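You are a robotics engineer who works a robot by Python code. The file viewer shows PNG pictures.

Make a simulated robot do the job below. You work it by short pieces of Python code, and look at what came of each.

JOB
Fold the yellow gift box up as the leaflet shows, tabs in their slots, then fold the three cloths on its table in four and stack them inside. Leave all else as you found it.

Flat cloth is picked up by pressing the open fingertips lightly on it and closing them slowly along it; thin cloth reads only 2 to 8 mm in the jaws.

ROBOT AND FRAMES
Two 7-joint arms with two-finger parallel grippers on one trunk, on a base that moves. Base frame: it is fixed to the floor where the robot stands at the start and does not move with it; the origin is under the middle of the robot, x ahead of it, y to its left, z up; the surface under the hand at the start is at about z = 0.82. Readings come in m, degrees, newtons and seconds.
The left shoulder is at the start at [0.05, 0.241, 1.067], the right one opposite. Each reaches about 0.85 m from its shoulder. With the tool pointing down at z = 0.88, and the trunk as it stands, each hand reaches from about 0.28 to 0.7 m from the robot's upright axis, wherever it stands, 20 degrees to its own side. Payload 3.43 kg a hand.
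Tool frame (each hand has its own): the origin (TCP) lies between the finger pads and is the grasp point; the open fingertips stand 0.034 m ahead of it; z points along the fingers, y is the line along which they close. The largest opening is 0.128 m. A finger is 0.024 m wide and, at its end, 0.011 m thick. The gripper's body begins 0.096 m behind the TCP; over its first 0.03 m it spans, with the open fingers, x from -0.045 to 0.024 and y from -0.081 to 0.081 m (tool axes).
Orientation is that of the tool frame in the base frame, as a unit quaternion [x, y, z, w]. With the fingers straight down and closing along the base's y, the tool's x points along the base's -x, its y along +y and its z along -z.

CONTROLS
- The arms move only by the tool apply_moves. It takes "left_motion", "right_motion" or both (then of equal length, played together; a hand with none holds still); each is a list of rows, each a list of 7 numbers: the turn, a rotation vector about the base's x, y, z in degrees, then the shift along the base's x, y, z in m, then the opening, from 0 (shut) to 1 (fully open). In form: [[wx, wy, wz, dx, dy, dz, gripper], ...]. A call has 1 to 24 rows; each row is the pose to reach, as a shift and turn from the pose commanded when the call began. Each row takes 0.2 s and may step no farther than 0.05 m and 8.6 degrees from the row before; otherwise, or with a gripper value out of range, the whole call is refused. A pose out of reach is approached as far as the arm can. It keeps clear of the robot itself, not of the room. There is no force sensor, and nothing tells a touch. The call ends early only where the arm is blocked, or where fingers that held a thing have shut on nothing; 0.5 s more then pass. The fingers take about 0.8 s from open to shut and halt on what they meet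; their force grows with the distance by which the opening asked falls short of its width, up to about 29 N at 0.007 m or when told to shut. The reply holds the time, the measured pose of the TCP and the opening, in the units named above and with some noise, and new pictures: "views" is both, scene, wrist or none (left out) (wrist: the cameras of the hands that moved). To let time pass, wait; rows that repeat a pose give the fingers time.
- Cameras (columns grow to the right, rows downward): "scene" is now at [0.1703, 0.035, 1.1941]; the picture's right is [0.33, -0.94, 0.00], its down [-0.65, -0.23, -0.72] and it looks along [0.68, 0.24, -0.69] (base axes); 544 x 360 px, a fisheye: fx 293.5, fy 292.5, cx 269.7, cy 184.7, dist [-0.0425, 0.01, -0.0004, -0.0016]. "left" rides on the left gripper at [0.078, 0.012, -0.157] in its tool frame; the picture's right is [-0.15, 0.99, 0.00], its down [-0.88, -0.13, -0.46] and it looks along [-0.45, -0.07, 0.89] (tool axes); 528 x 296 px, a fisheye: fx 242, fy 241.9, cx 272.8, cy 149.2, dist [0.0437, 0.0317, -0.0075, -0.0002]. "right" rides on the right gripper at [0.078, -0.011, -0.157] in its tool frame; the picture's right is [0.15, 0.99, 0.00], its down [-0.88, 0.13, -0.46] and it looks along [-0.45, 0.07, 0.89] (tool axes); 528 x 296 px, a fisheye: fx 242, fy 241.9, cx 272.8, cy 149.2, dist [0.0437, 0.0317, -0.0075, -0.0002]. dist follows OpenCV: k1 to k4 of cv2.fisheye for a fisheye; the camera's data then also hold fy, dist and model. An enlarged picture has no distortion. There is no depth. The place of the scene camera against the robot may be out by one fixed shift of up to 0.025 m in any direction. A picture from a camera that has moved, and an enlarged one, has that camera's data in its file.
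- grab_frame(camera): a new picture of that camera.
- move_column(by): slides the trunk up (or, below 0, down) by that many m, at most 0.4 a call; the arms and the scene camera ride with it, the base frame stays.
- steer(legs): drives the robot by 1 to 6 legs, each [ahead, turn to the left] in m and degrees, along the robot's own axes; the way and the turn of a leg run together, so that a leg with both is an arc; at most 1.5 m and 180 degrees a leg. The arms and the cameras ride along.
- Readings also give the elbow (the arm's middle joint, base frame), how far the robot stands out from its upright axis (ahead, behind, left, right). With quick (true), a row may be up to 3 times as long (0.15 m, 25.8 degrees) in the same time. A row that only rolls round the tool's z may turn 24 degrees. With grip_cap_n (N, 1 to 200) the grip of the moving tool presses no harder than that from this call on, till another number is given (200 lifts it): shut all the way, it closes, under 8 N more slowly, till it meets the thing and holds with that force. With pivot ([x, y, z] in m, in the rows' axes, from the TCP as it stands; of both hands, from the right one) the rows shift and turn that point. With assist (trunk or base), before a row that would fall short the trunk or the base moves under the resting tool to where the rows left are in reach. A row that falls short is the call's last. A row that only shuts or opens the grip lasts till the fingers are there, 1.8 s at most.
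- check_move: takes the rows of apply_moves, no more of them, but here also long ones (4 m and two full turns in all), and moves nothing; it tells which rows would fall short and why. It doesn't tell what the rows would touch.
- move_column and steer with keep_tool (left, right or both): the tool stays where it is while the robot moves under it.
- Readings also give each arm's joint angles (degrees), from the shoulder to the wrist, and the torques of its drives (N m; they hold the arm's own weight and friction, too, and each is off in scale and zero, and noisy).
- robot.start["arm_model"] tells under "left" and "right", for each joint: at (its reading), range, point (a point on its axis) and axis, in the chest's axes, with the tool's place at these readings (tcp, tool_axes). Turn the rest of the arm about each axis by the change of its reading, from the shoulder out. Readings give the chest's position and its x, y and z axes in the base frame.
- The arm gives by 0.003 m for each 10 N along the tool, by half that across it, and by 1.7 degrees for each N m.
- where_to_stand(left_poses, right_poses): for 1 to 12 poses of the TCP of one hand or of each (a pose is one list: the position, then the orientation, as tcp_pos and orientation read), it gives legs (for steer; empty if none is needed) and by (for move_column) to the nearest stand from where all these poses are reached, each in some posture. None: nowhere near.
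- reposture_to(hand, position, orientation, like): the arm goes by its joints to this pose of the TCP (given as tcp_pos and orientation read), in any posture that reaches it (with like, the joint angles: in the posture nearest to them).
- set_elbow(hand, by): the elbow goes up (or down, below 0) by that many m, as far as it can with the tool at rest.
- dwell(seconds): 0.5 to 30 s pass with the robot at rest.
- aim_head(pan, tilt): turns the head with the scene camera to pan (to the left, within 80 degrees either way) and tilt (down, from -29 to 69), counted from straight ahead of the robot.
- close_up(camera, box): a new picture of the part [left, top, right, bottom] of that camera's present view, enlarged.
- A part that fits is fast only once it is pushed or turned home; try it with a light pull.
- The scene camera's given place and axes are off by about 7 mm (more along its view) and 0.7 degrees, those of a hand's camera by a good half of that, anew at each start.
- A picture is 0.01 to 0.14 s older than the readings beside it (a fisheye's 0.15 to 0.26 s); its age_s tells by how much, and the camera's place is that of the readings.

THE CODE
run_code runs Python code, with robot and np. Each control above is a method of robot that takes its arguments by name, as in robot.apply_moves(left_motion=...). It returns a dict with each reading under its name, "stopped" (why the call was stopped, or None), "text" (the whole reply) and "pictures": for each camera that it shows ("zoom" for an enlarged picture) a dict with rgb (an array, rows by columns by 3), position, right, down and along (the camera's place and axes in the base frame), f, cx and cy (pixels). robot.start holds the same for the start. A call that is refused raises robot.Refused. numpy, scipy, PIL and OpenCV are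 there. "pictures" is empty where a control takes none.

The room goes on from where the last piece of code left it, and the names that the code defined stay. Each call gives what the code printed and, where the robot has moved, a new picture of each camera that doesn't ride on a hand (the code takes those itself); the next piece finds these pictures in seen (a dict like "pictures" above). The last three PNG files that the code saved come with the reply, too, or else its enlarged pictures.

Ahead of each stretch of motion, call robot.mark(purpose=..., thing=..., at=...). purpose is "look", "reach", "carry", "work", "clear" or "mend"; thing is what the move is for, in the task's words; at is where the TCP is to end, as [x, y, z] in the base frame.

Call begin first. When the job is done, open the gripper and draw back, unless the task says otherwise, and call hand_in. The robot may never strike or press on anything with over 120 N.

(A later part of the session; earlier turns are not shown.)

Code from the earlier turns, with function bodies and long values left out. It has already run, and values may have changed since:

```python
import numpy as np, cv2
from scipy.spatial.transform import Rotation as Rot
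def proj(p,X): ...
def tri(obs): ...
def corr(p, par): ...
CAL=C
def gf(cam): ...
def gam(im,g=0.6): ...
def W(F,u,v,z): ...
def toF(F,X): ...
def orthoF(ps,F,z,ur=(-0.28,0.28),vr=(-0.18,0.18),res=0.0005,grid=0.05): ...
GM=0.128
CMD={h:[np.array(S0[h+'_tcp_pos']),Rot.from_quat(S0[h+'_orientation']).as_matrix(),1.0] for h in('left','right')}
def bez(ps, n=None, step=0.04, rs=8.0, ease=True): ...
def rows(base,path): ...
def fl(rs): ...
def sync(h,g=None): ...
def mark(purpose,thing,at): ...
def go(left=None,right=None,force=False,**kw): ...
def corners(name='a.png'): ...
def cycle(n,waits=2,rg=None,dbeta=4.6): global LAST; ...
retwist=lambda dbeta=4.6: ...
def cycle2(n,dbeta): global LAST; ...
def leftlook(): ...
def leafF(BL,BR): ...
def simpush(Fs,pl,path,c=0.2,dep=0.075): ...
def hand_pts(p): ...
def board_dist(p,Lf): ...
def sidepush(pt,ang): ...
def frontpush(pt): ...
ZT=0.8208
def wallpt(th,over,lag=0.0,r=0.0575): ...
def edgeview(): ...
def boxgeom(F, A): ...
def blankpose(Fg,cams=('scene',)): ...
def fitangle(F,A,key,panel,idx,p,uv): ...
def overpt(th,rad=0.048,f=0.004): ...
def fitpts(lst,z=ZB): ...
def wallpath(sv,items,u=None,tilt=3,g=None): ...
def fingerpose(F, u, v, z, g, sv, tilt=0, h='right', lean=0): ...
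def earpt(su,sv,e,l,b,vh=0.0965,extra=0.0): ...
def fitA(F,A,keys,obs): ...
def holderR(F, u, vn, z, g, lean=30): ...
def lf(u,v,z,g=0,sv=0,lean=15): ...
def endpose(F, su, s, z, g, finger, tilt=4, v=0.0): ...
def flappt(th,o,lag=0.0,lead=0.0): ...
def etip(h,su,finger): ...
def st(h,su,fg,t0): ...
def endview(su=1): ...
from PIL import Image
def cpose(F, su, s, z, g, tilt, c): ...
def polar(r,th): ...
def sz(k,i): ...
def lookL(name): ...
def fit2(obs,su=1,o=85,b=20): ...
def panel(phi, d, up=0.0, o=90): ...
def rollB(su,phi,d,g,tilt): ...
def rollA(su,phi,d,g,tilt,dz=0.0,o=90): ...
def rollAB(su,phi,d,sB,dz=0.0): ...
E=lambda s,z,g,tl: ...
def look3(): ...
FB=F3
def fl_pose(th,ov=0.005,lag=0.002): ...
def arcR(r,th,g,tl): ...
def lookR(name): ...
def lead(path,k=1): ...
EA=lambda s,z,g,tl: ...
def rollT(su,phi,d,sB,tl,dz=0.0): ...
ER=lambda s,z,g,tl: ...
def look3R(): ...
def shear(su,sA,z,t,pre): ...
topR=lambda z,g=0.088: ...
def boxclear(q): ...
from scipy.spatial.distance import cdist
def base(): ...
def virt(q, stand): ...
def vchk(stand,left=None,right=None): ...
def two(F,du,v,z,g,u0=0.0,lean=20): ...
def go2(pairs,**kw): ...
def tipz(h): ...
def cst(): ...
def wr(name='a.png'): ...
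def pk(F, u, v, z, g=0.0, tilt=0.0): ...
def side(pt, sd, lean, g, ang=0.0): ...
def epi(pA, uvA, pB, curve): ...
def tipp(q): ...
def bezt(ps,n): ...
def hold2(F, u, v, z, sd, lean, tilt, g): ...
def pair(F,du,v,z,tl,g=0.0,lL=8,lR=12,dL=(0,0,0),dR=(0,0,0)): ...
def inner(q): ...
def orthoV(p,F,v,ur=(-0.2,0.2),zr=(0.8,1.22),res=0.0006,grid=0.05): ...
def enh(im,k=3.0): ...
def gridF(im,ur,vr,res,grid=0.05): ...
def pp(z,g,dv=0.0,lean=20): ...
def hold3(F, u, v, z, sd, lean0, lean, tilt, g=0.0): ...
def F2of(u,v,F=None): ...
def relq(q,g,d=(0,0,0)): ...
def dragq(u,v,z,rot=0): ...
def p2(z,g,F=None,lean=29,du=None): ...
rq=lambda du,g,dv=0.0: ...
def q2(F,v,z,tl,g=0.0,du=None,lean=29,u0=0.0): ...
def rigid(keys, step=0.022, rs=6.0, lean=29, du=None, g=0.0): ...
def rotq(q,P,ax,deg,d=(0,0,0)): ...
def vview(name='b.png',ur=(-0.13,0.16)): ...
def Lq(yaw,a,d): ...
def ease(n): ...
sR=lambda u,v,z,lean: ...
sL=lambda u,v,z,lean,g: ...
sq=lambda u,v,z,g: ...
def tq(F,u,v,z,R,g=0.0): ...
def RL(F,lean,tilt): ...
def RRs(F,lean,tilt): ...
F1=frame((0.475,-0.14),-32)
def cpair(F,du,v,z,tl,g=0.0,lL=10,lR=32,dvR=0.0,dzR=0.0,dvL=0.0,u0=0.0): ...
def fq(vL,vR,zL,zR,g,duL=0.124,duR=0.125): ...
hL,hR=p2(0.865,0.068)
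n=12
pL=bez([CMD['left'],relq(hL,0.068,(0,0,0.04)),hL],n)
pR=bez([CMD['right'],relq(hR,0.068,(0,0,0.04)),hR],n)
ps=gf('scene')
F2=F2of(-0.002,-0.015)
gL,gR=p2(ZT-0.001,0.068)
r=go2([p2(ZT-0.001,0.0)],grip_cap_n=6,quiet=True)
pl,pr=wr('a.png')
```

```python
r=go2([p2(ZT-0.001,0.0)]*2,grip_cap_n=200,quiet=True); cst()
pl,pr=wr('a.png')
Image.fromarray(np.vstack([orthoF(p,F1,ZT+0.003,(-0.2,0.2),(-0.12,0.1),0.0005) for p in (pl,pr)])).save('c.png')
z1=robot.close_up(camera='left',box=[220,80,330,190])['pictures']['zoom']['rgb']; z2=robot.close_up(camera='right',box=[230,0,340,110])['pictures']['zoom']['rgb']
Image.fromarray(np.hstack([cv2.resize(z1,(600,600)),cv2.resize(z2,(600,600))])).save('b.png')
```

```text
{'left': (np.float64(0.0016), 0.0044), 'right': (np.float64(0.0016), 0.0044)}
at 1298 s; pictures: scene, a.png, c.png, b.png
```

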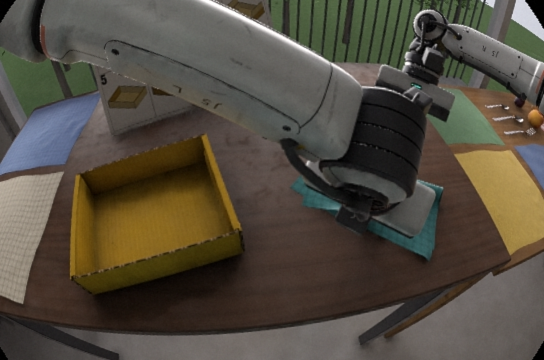

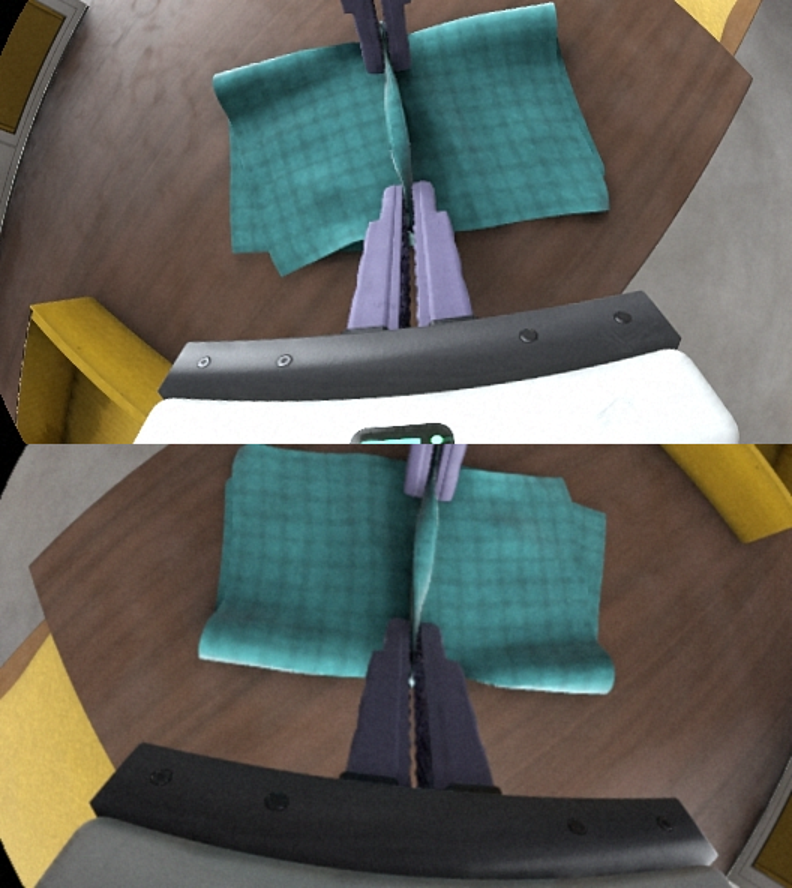

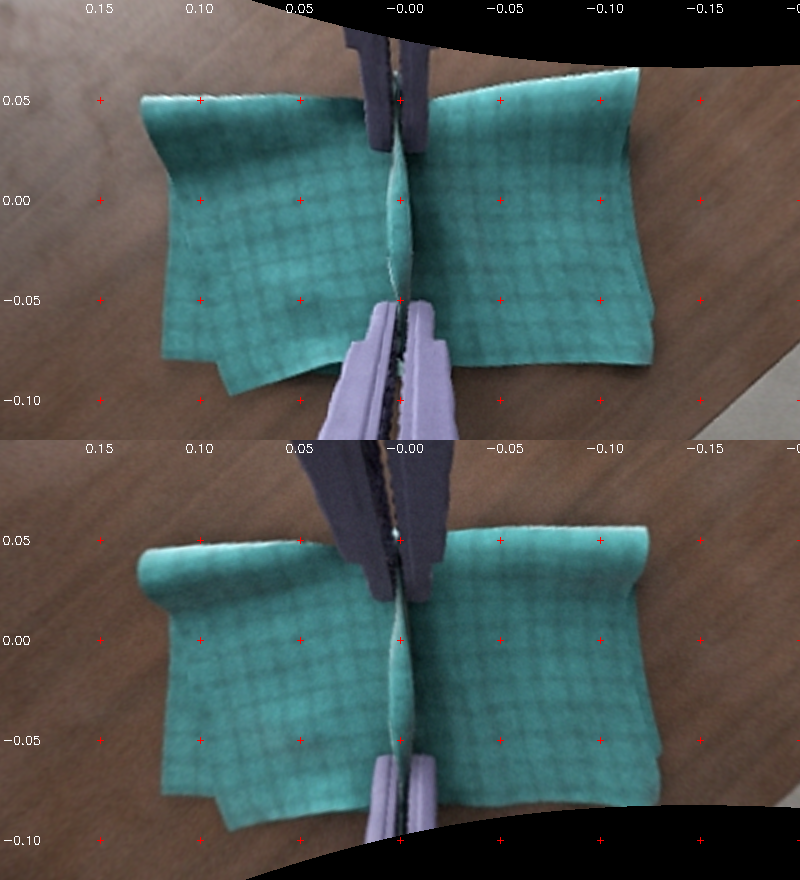

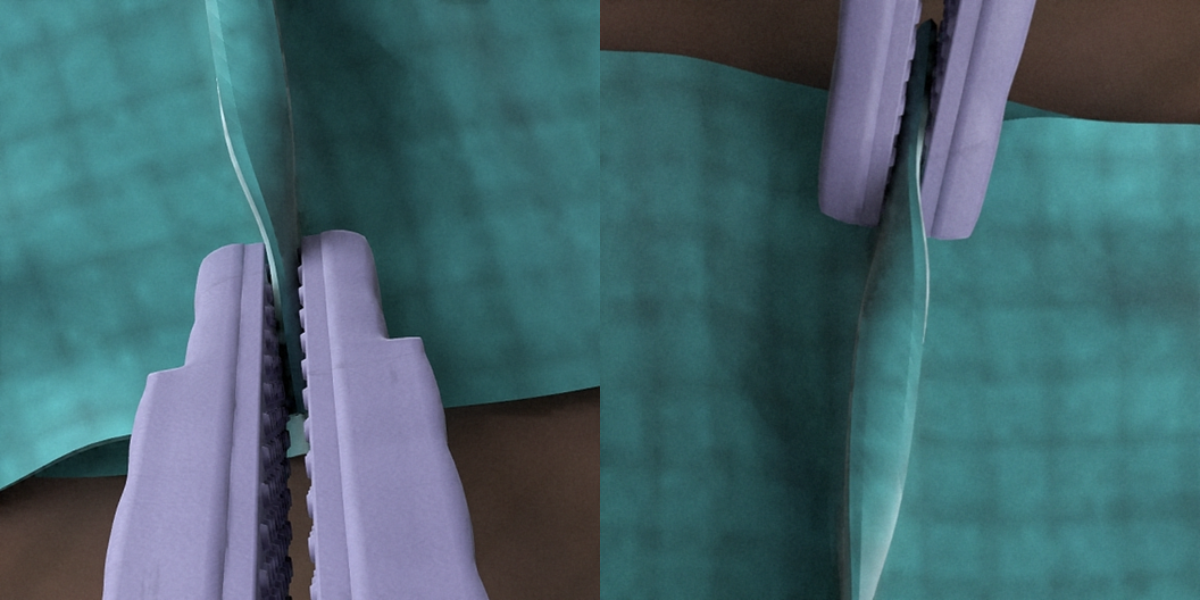

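```python
mark('work','teal cloth',p2(0.90,0)[0][0])
r=go2([p2(z,0.0) for z in (0.825,0.835,0.85,0.867,0.884,0.897,0.903,0.903)],quiet=True); cst()
ps=gf('scene'); pl,pr=wr('a.png')
```

```text
{'left': (np.float64(0.0823), 0.0044), 'right': (np.float64(0.0827), 0.003)}
at 1300 s; pictures: scene, a.png
```

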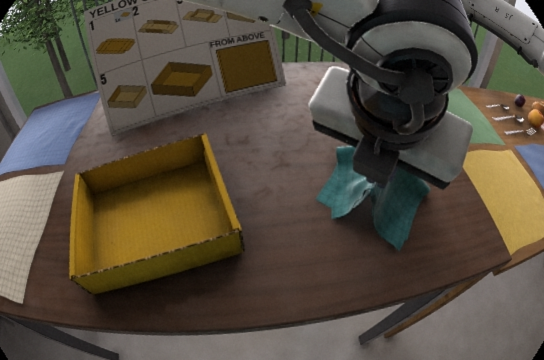

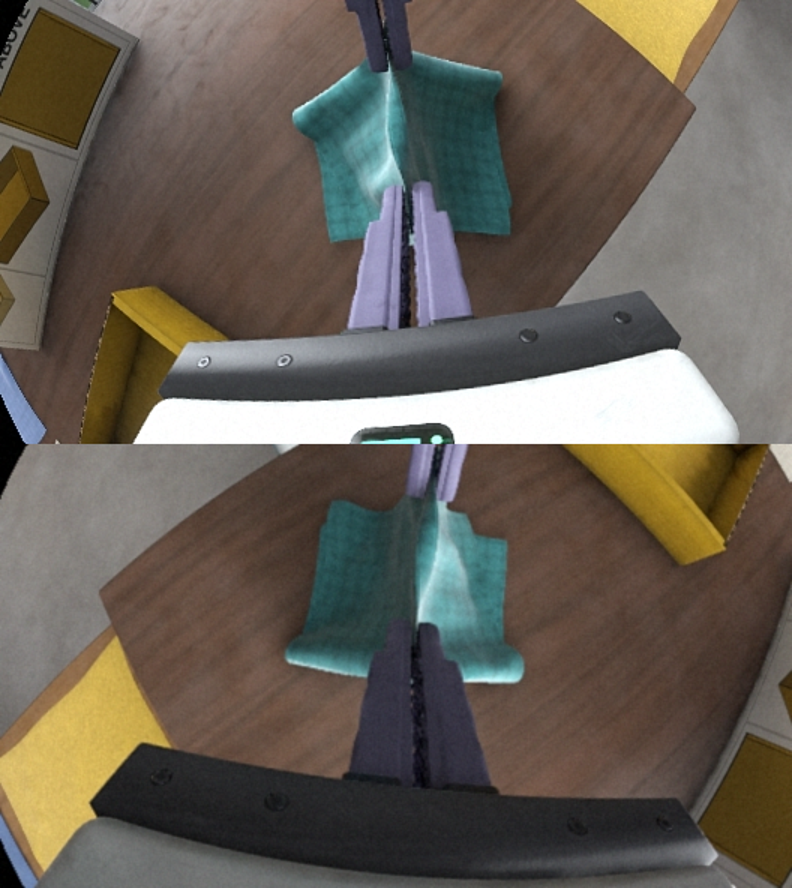

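```python
z=robot.close_up(camera='scene',box=[305,135,440,260])['pictures']['zoom']['rgb']
Image.fromarray(gam(z) if False else z).save('a.png')
Image.fromarray((255*(z/255.)**0.6).astype(np.uint8)).save('b.png')
```

```text
at 1300 s; pictures: a.png, b.png
```

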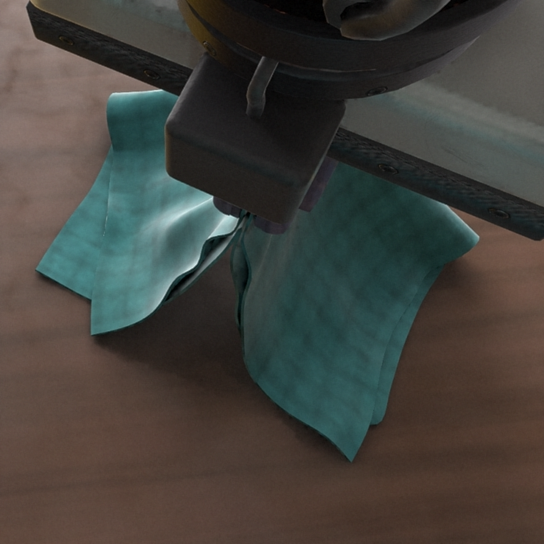

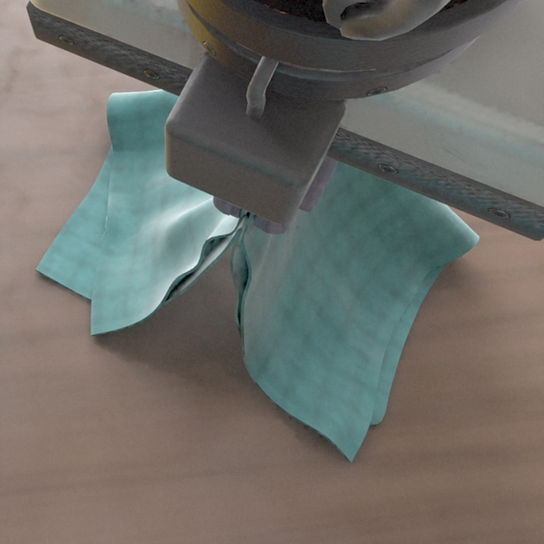

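```python
def kb(v,z,tl=0,u=0.0): c=W(FB,u,v,0); return (c[0],c[1],FB['ang'],z,tl)
def prerot(k,d):
    b=base(); c=Rot.from_euler('z',-d,degrees=True).apply([k[0]-b[0],k[1]-b[1],0]); return (c[0]+b[0],c[1]+b[1],k[2]-d,k[3],k[4])
k0=(F2['c'][0],F2['c'][1],F2['ang'],0.903,0)
lay=[q2(FB,v,z,tl) for v,z,tl in((0.05,1.02,0),(0.078,0.96,0),(0.02,0.89,10),(-0.042,0.833,18))]
for d in (0,8,15):
    k1=prerot(kb(0.045,1.025),d)
    P=rigid([k0,k0[:3]+(1.03,0),k0[:3]+(1.035,0),k1[:3]+(1.035,0),k1],step=0.028)
    print(d,len(P),robot.check_move(left_motion=fl(rows(CMD['left'],[p[0] for p in P][-24:])),right_motion=fl(rows(CMD['right'],[p[1] for p in P][-24:])))['text'][:300])
    b=base(); print('  lay',vchk((b[0],b[1],b[2]+d),[p[0] for p in lay],[p[1] for p in lay]))
```

```text
0 18 every row is in reach
  lay left hand would fall short: row 4 (row 4: joint 4 at its end (1 is at the shoulder); short by 0.011 m and 1.0 degrees; the last pose is in reach with the trunk moved by -0.1 m; with assist the robot looks for a place from which the rows are in reach)
8 16 every row is in reach
  lay every row is in reach
15 15 every row is in reach
  lay every row is in reach
at 1300 s; pictures: scene
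```

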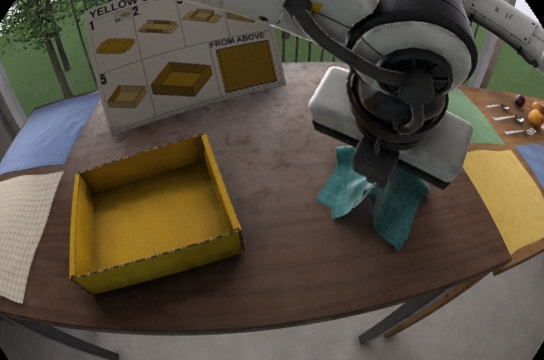

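```python
mark('carry','teal cloth',q2(FB,0.045,1.025,0)[0][0])
r=go2(P,quiet=True); cst()
r=robot.steer(legs=[[0,15]]); LAST=r; print(r['stopped'],base())
for h in('left','right'): sync(h); print(h,toF(FB,tipp(CMD[h])).round(4))
cst()
ps=gf('scene'); pl,pr=wr('a.png'); Image.fromarray(ps['rgb']).resize((1088,720)).save('b.png')
```

```text
{'left': (np.float64(0.2044), 0.0044), 'right': (np.float64(0.2046), 0.003)}
None [-0.0004, 0.0009, 21.9]
left [0.0468 0.0443 1.0309]
right [-0.0456  0.0447  1.0307]
{'left': (np.float64(0.2043), 0.0044), 'right': (np.float64(0.204), 0.003)}
at 1306 s; pictures: scene, a.png, b.png
```

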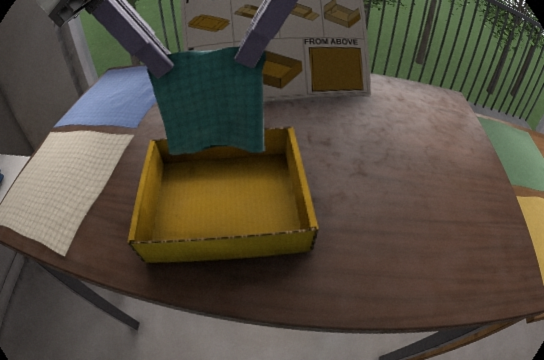

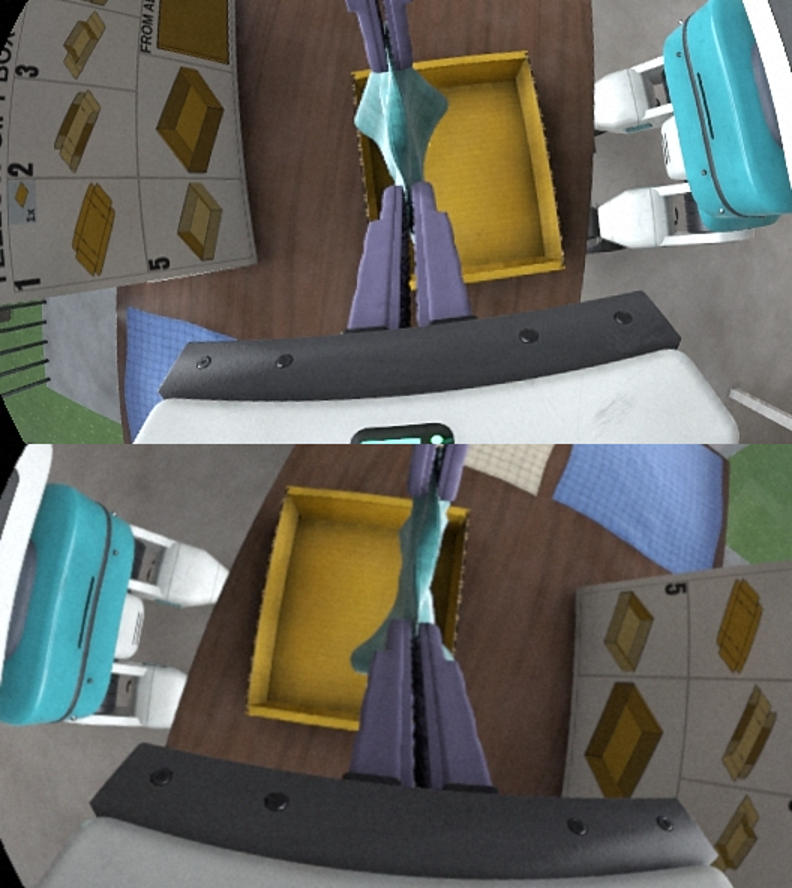

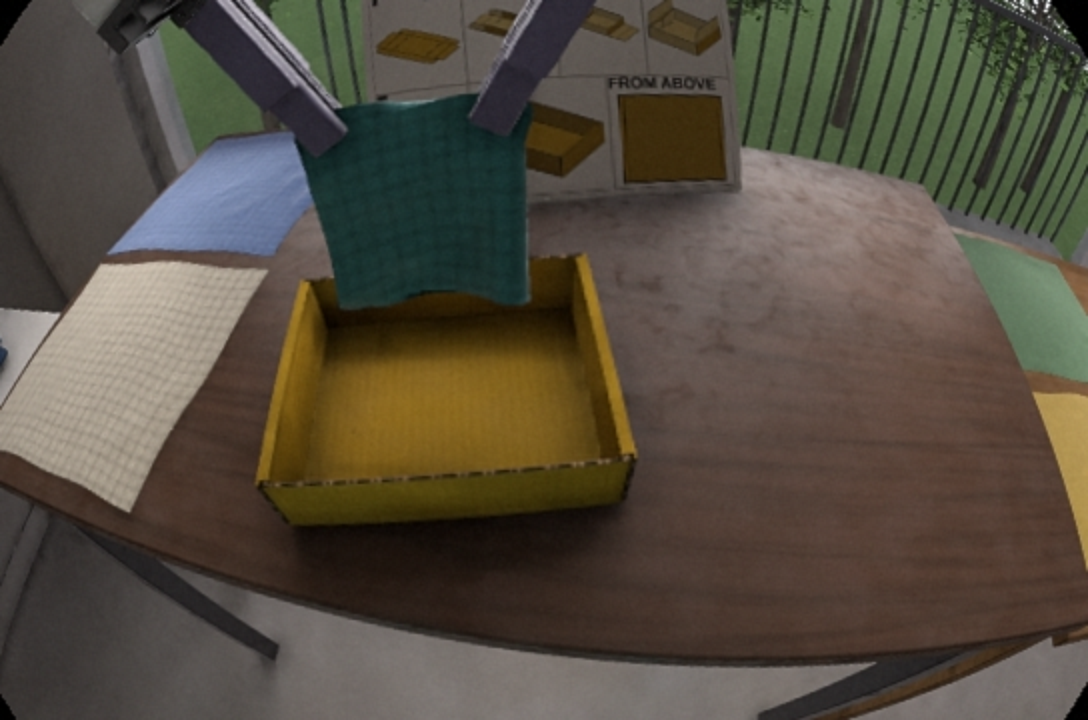

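```python
X=tri([(ps,(264,151.5)),(pl,(298,70)),(pr,(234.7,148))]); print(X)
try: print(toF(FB,X))
except Exception: print(toF(FB,X[0]))
Image.fromarray(np.hstack([orthoF(p,FB,0.905,(-0.14,0.14),(-0.12,0.14),0.0005) for p in (pl,pr)])).save('a.png')
Image.fromarray(np.hstack([orthoF(p,FB,0.882,(-0.14,0.14),(-0.12,0.14),0.0005) for p in (pl,pr)])).save('b.png')
```

```text
(array([0.4266471 , 0.16078943, 0.91063881]), [np.float64(0.006179057363775011), np.float64(0.006823742799444462), np.float64(0.0011351868074511487)])
[-0.05846995  0.00541334  0.91063881]
at 1306 s; pictures: a.png, b.png
```

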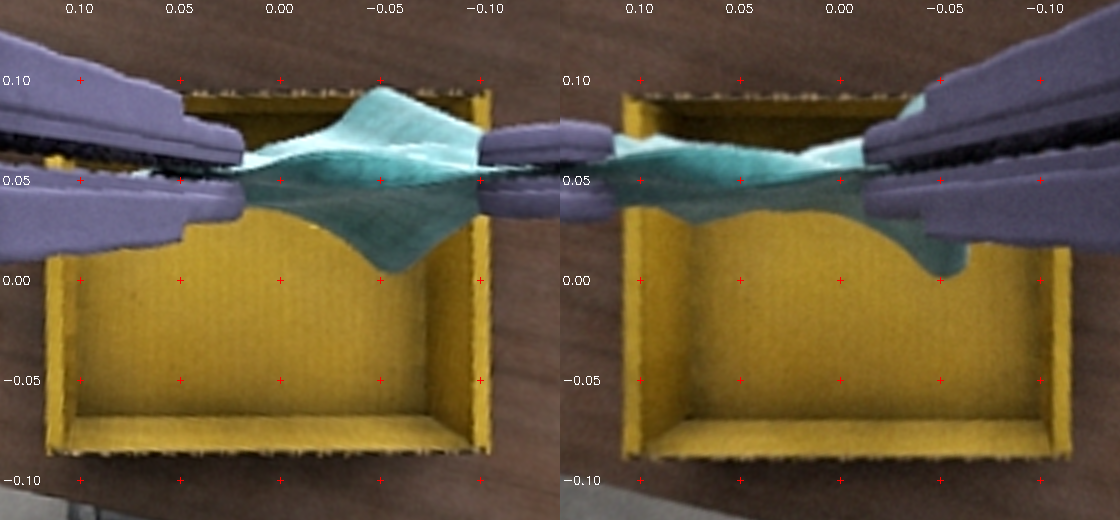

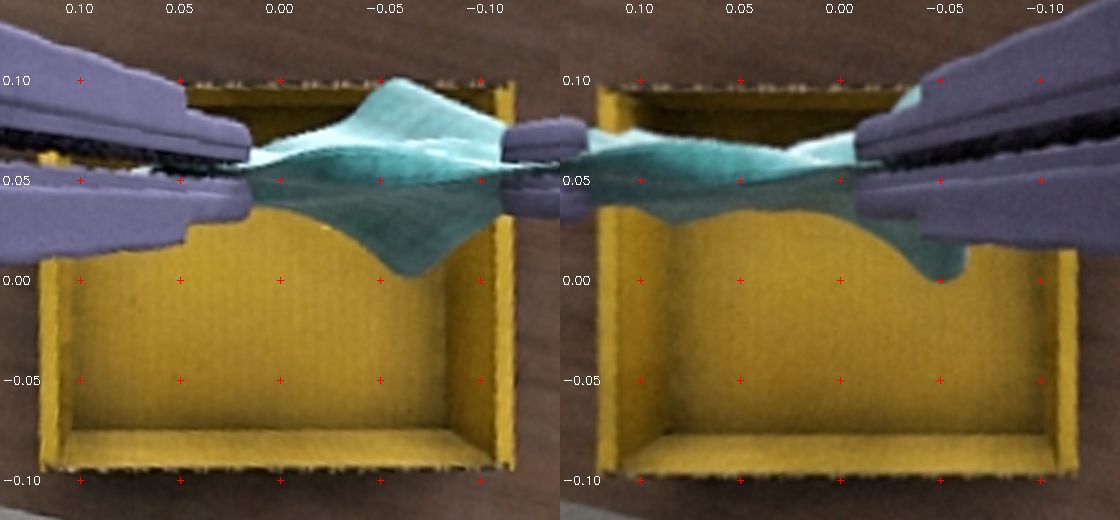

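```python
def curk():
    a,b=[tipp(CMD[h]) for h in('left','right')]; c=(a+b)/2; d=a-b
    return c,np.degrees(np.arctan2(d[1],d[0]))-90
c,an=curk(); k0=(c[0],c[1],an,1.025,0); print(k0)
U0=-0.005
P=rigid([k0,kb(0.022,1.005,3,U0),kb(0.015,0.972,10,U0),kb(0.04,0.962,16,U0),kb(0.078,0.953,18,U0)],step=0.014,rs=4)
for p in P: print(toF(FB,tipp(p[1])).round(3))
mark('carry','teal cloth',P[-1][0][0])
r=go2(P+[P[-1]],quiet=True); cst()
ps=gf('scene'); pl,pr=wr('a.png'); Image.fromarray(ps['rgb']).resize((1088,720)).save('b.png')
Image.fromarray(np.hstack([orthoF(p,FB,0.835,(-0.14,0.14),(-0.12,0.14),0.0005) for p in (ps,pl,pr)])).save('c.png')
```

```text
(np.float64(0.43888193494008343), np.float64(0.23058602996355154), np.float64(23.810300151714273), 1.025, 0)
[-0.047  0.04   1.026]
[-0.049  0.032  1.016]
[-0.05   0.027  1.004]
[-0.051  0.026  0.991]
[-0.051  0.032  0.979]
[-0.051  0.043  0.97 ]
[-0.052  0.056  0.964]
[-0.052  0.069  0.96 ]
[-0.052  0.076  0.959]
{'left': (np.float64(0.1315), 0.0044), 'right': (np.float64(0.1319), 0.003)}
at 1309 s; pictures: scene, a.png, b.png, c.png
```

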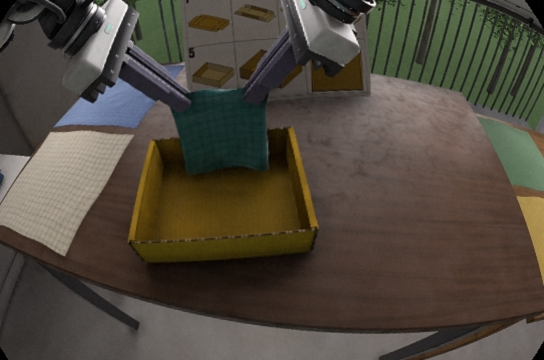

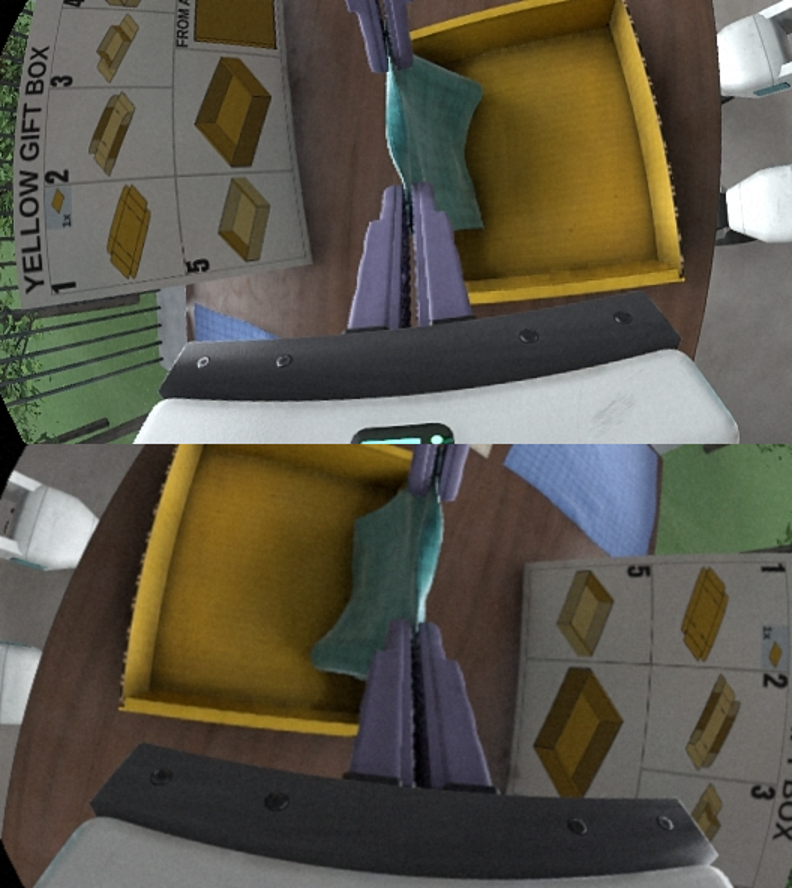

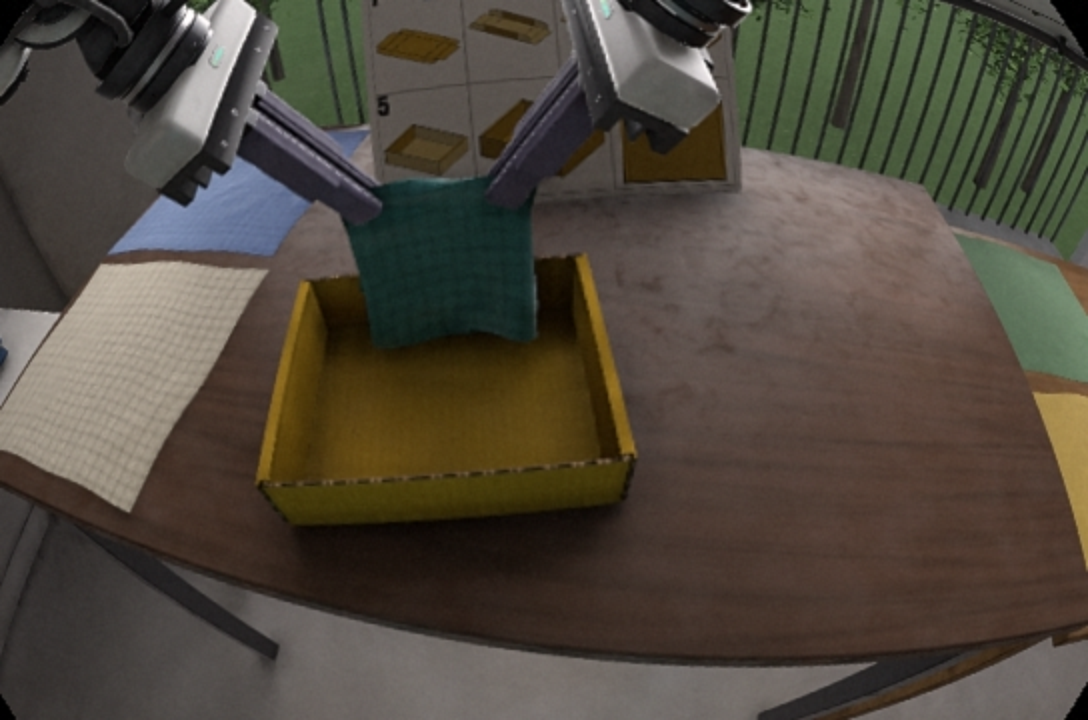

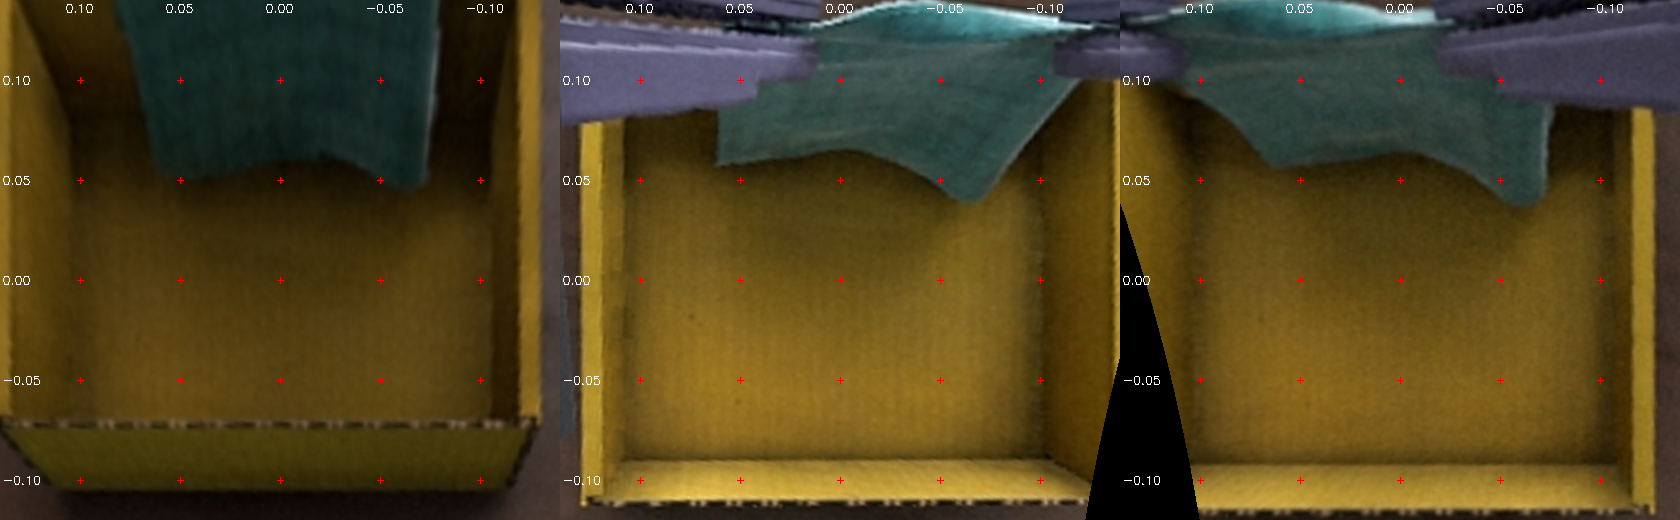

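```python
def layrows(tab,F=None,u0=U0,du=None,g=0.0,lean=29):
    F=F or FB; out=[]
    for v,zl,zr,tl in tab: out.append((q2(F,v,zl,tl,g,du,lean,u0)[0],q2(F,v,zr,tl,g,du,lean,u0)[1]))
    return out
tab=[(0.088,0.955,0.953,18),(0.099,0.955,0.950,18),(0.101,0.949,0.942,18),(0.094,0.943,0.936,18),(0.080,0.939,0.933,18),(0.064,0.934,0.930,18),(0.048,0.928,0.926,17),(0.032,0.918,0.918,16),(0.016,0.905,0.907,15),(0.0,0.891,0.893,14),(-0.015,0.876,0.878,12),(-0.030,0.861,0.862,10),(-0.043,0.847,0.847,8),(-0.052,0.837,0.837,7),(-0.056,0.833,0.833,6)]
P=layrows(tab)
def boxhit(q,m=0.003):
    # dense finger outline against the four walls: smallest distance
    g=q[2]*GM/2; Pn=[]
    for sy in(-1,1):
        for z in np.arange(0.034,-0.097,-0.005):
            t=np.interp(-z,[-0.034,0,0.05],[0.011,0.016,0.018])
            for sx in(-1,1): Pn+=[[sx*0.012,sy*g,z],[sx*0.012,sy*(g+t),z]]
    for x in(-0.045,-0.01,0.024):
        for y in np.linspace(-0.081,0.081,9): Pn+=[[x,y,-0.096],[x,y,-0.126]]
    t=np.array([toF(FB,x) for x in q[0]+np.array(Pn)@q[1].T])
    du_=np.abs(t[:,0]); dv=np.abs(t[:,1]); dz=np.maximum(t[:,2]-0.882,0)
    d1=np.sqrt(np.maximum(np.maximum(0.107-du_,du_-0.118),0)**2+np.maximum(dv-0.098,0)**2+dz**2)
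    d2=np.sqrt(np.maximum(np.maximum(0.093-dv,dv-0.098),0)**2+np.maximum(du_-0.118,0)**2+dz**2)
    return round(float(min(d1.min(),d2.min())),4)
print([ (boxhit(a),boxhit(b)) for a,b in P])
mark('carry','teal cloth',P[-1][0][0])
if min(min(boxhit(a),boxhit(b)) for a,b in P)>0.005:
    r=go2(P+[P[-1]],quiet=True); cst()
    ps=gf('scene'); pl,pr=wr('a.png'); Image.fromarray(ps['rgb']).resize((1088,720)).save('b.png')
    Image.fromarray(np.hstack([orthoF(p,FB,0.827,(-0.14,0.14),(-0.12,0.14),0.0005) for p in (ps,pl,pr)])).save('c.png')
```

```text
[(0.0713, 0.0693), (0.0697, 0.0648), (0.0636, 0.0567), (0.0584, 0.0515), (0.0585, 0.0526), (0.0584, 0.0546), (0.0601, 0.0585), (0.0638, 0.0558), (0.0575, 0.05), (0.0505, 0.043), (0.0433, 0.0356), (0.0362, 0.0281), (0.0281, 0.021), (0.0184, 0.0164), (0.0146, 0.0146)]
{'left': (np.float64(0.0139), 0.0044), 'right': (np.float64(0.014), 0.003)}
at 1312 s; pictures: scene, a.png, b.png, c.png
```

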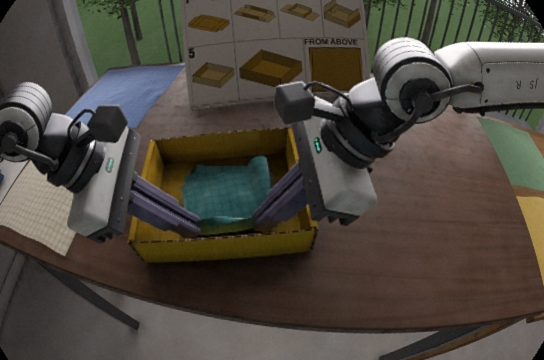

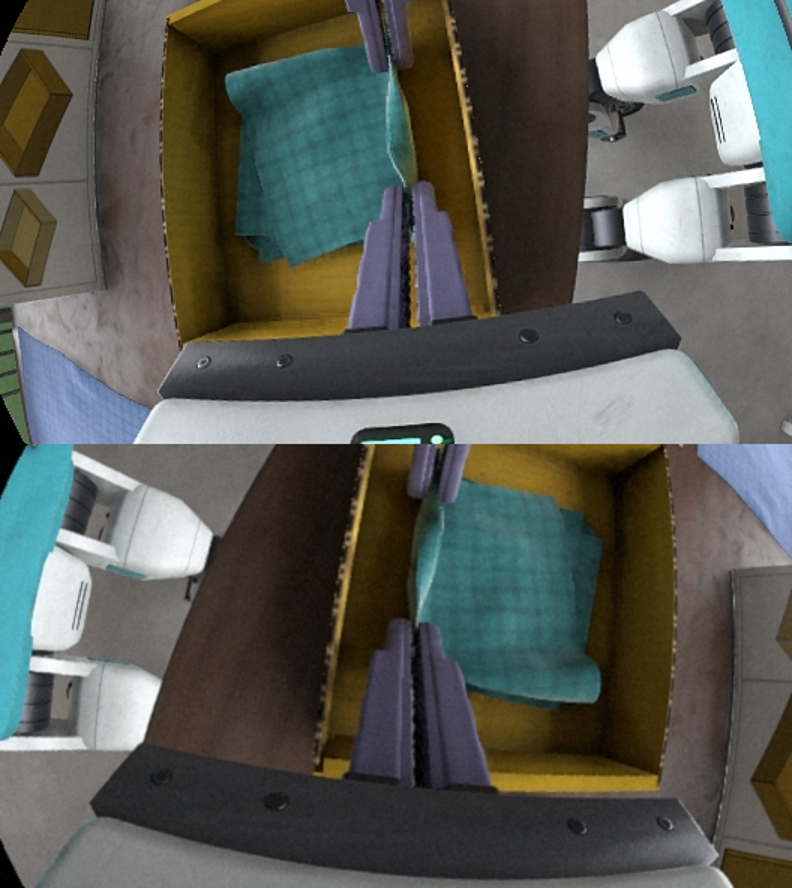

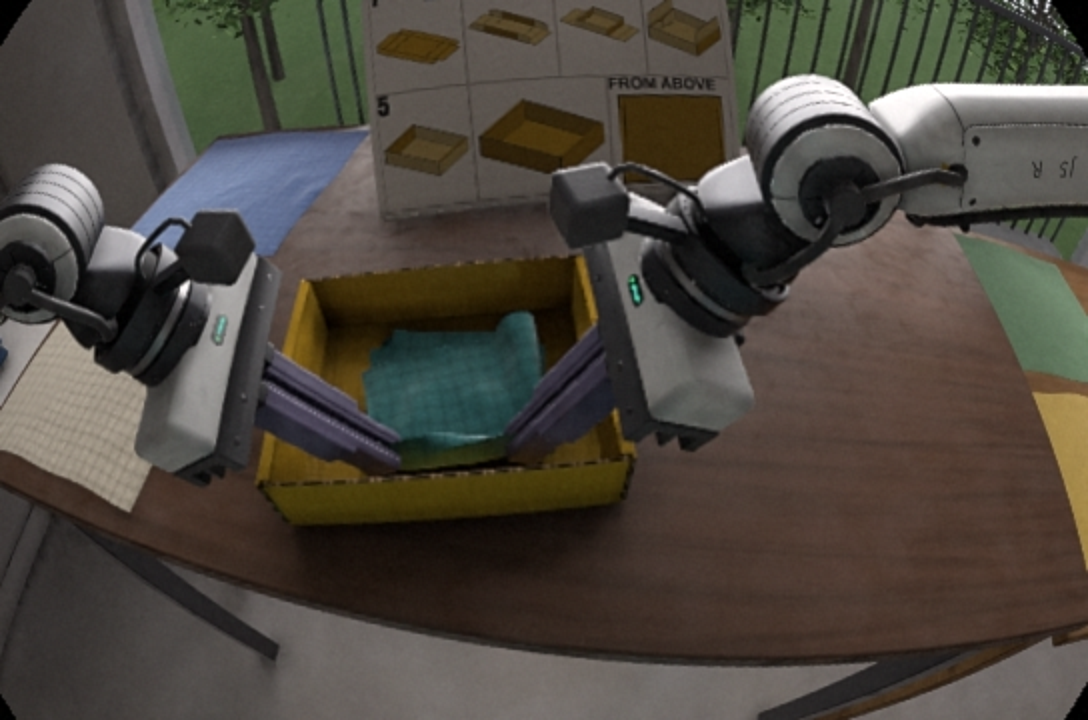

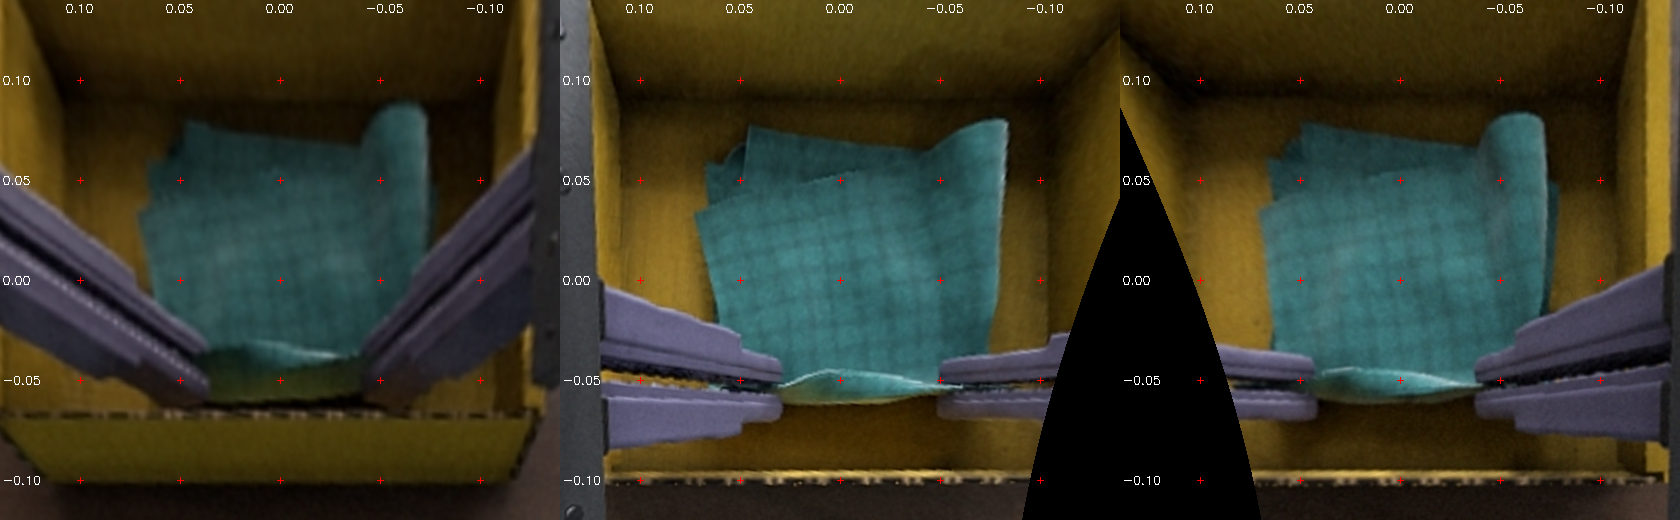

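```python
a=[q2(FB,-0.054,0.833,6,0.020,None,29,U0),q2(FB,-0.053,0.834,6,0.022,None,29,U0),q2(FB,-0.053,0.835,6,0.022,None,29,U0)]
def back(q,d,g=None,e=(0,0,0)): return [q[0]-d*q[1][:,2]+np.array(e,float),q[1],q[2] if g is None else g/GM]
P=a+[tuple(back(q,d,None,FB['v']*dv) for q in a[-1]) for d,dv in((0.008,0),(0.02,0.001),(0.036,0.003),(0.056,0.006),(0.076,0.01),(0.09,0.012))]
print([ (boxhit(a_),boxhit(b_)) for a_,b_ in P])
if min(min(boxhit(a_),boxhit(b_)) for a_,b_ in P)>0.004:
    mark('clear','teal cloth',P[-1][0][0])
    r=go2(P+[P[-1]],quiet=True); cst()
    ps=gf('scene'); pl,pr=wr('a.png'); Image.fromarray(ps['rgb']).resize((1088,720)).save('b.png')
    Image.fromarray(np.hstack([orthoF(p,FB,0.827,(-0.14,0.14),(-0.12,0.14),0.0005) for p in (ps,pl,pr)])).save('c.png')
```

```text
[(0.0066, 0.0066), (0.0067, 0.0067), (0.007, 0.007), (0.0072, 0.0072), (0.0087, 0.0087), (0.0124, 0.0124), (0.0182, 0.0152), (0.0247, 0.0187), (0.0311, 0.029)]
{'left': (np.float64(0.0923), 0.0223), 'right': (np.float64(0.0929), 0.0221)}
at 1315 s; pictures: scene, a.png, b.png, c.png
```

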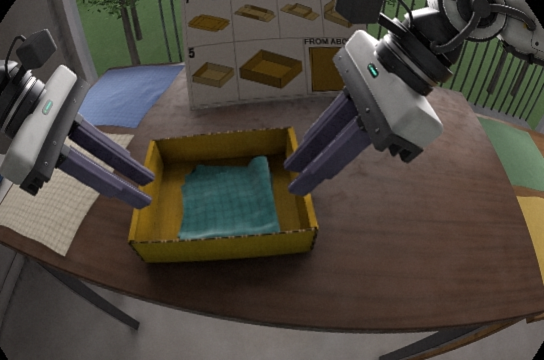

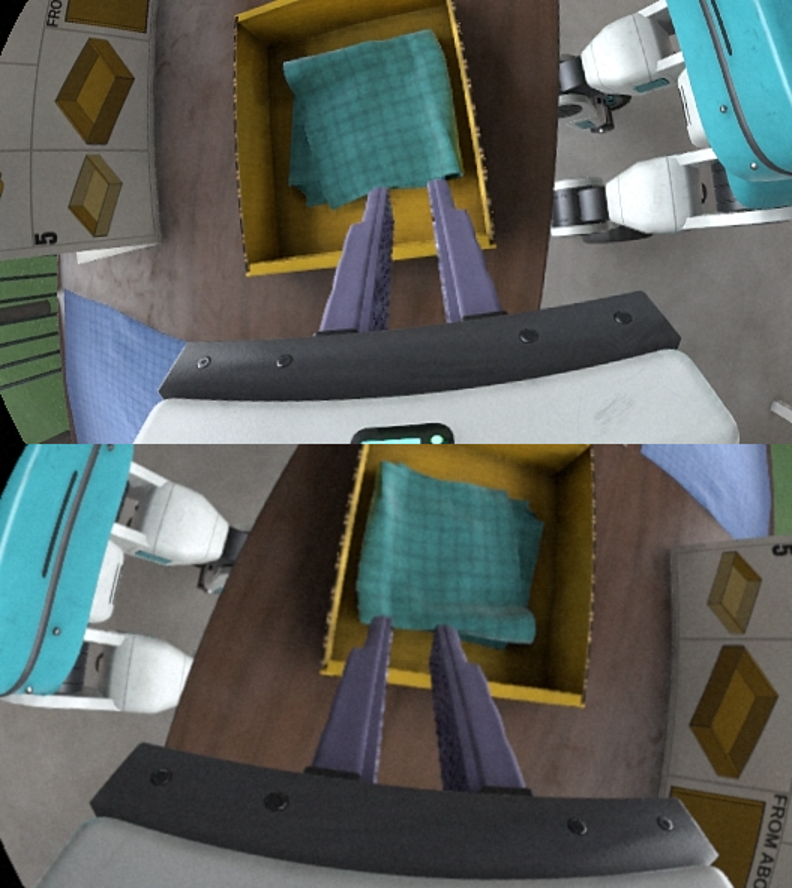

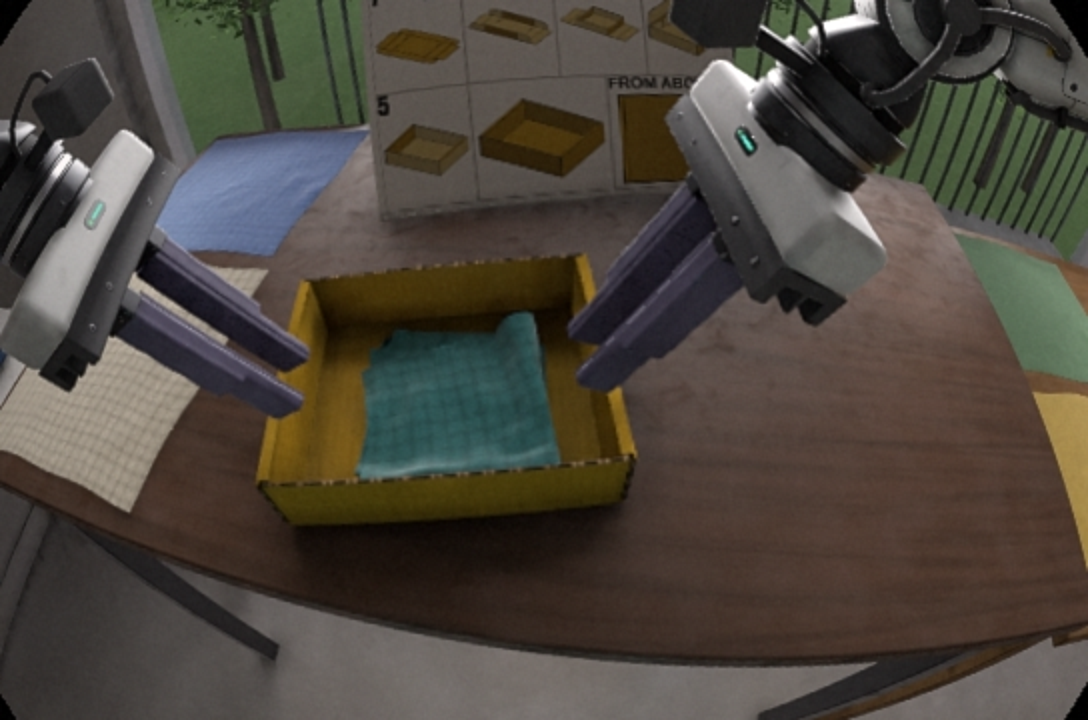

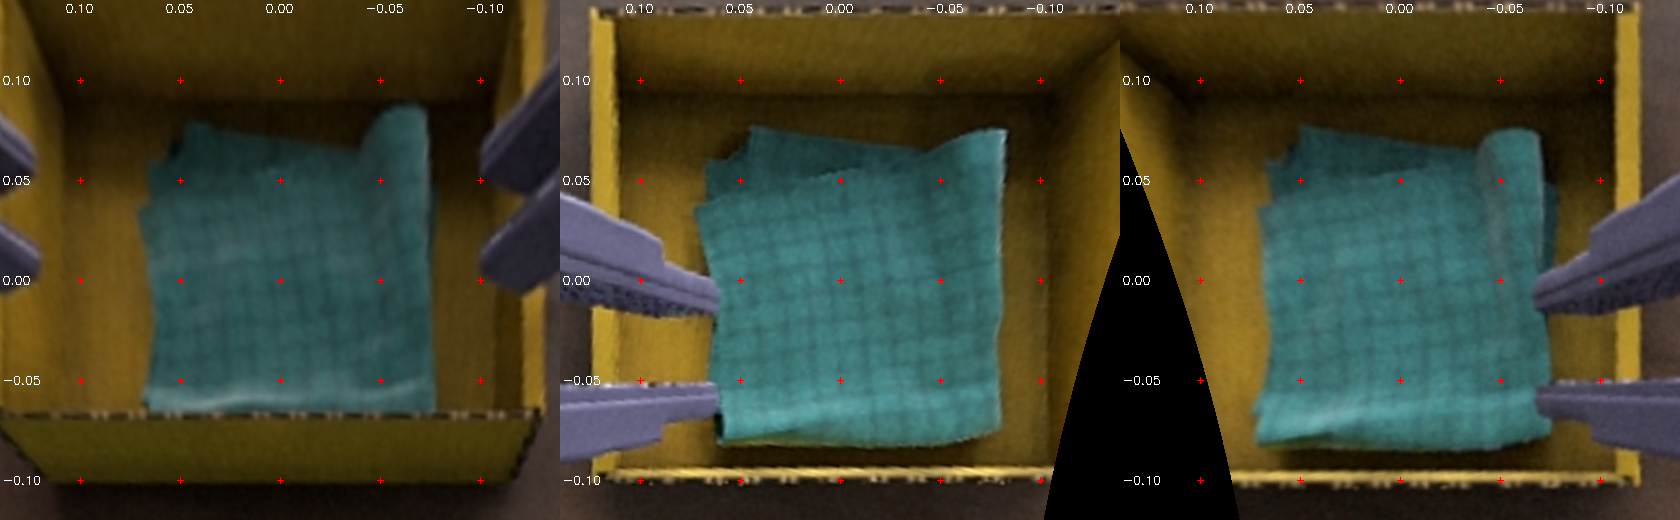

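```python
def zoomat(cam,pic,X,half=40):
    uv=proj(pic,np.asarray(X)); h,w=pic['rgb'].shape[:2]
    b=[int(max(0,uv[0]-half)),int(max(0,uv[1]-half)),int(min(w,uv[0]+half)),int(min(h,uv[1]+half))]
    p=corr(robot.close_up(camera=cam,box=b)['pictures']['zoom'],CAL[cam]); p['cam']=cam; return p
zs=[zoomat(c,p,W(FB,0.05,0.02,0.826),h) for c,p,h in(('scene',ps,45),('left',pl,50),('right',pr,50))]
im=np.hstack([orthoF(p,FB,0.827,(0.0,0.11),(-0.05,0.10),0.0002,0.02) for p in zs])
Image.fromarray((255*(im/255.)**0.7).astype(np.uint8)).save('a.png')
```

```text
at 1315 s; pictures: a.png
```

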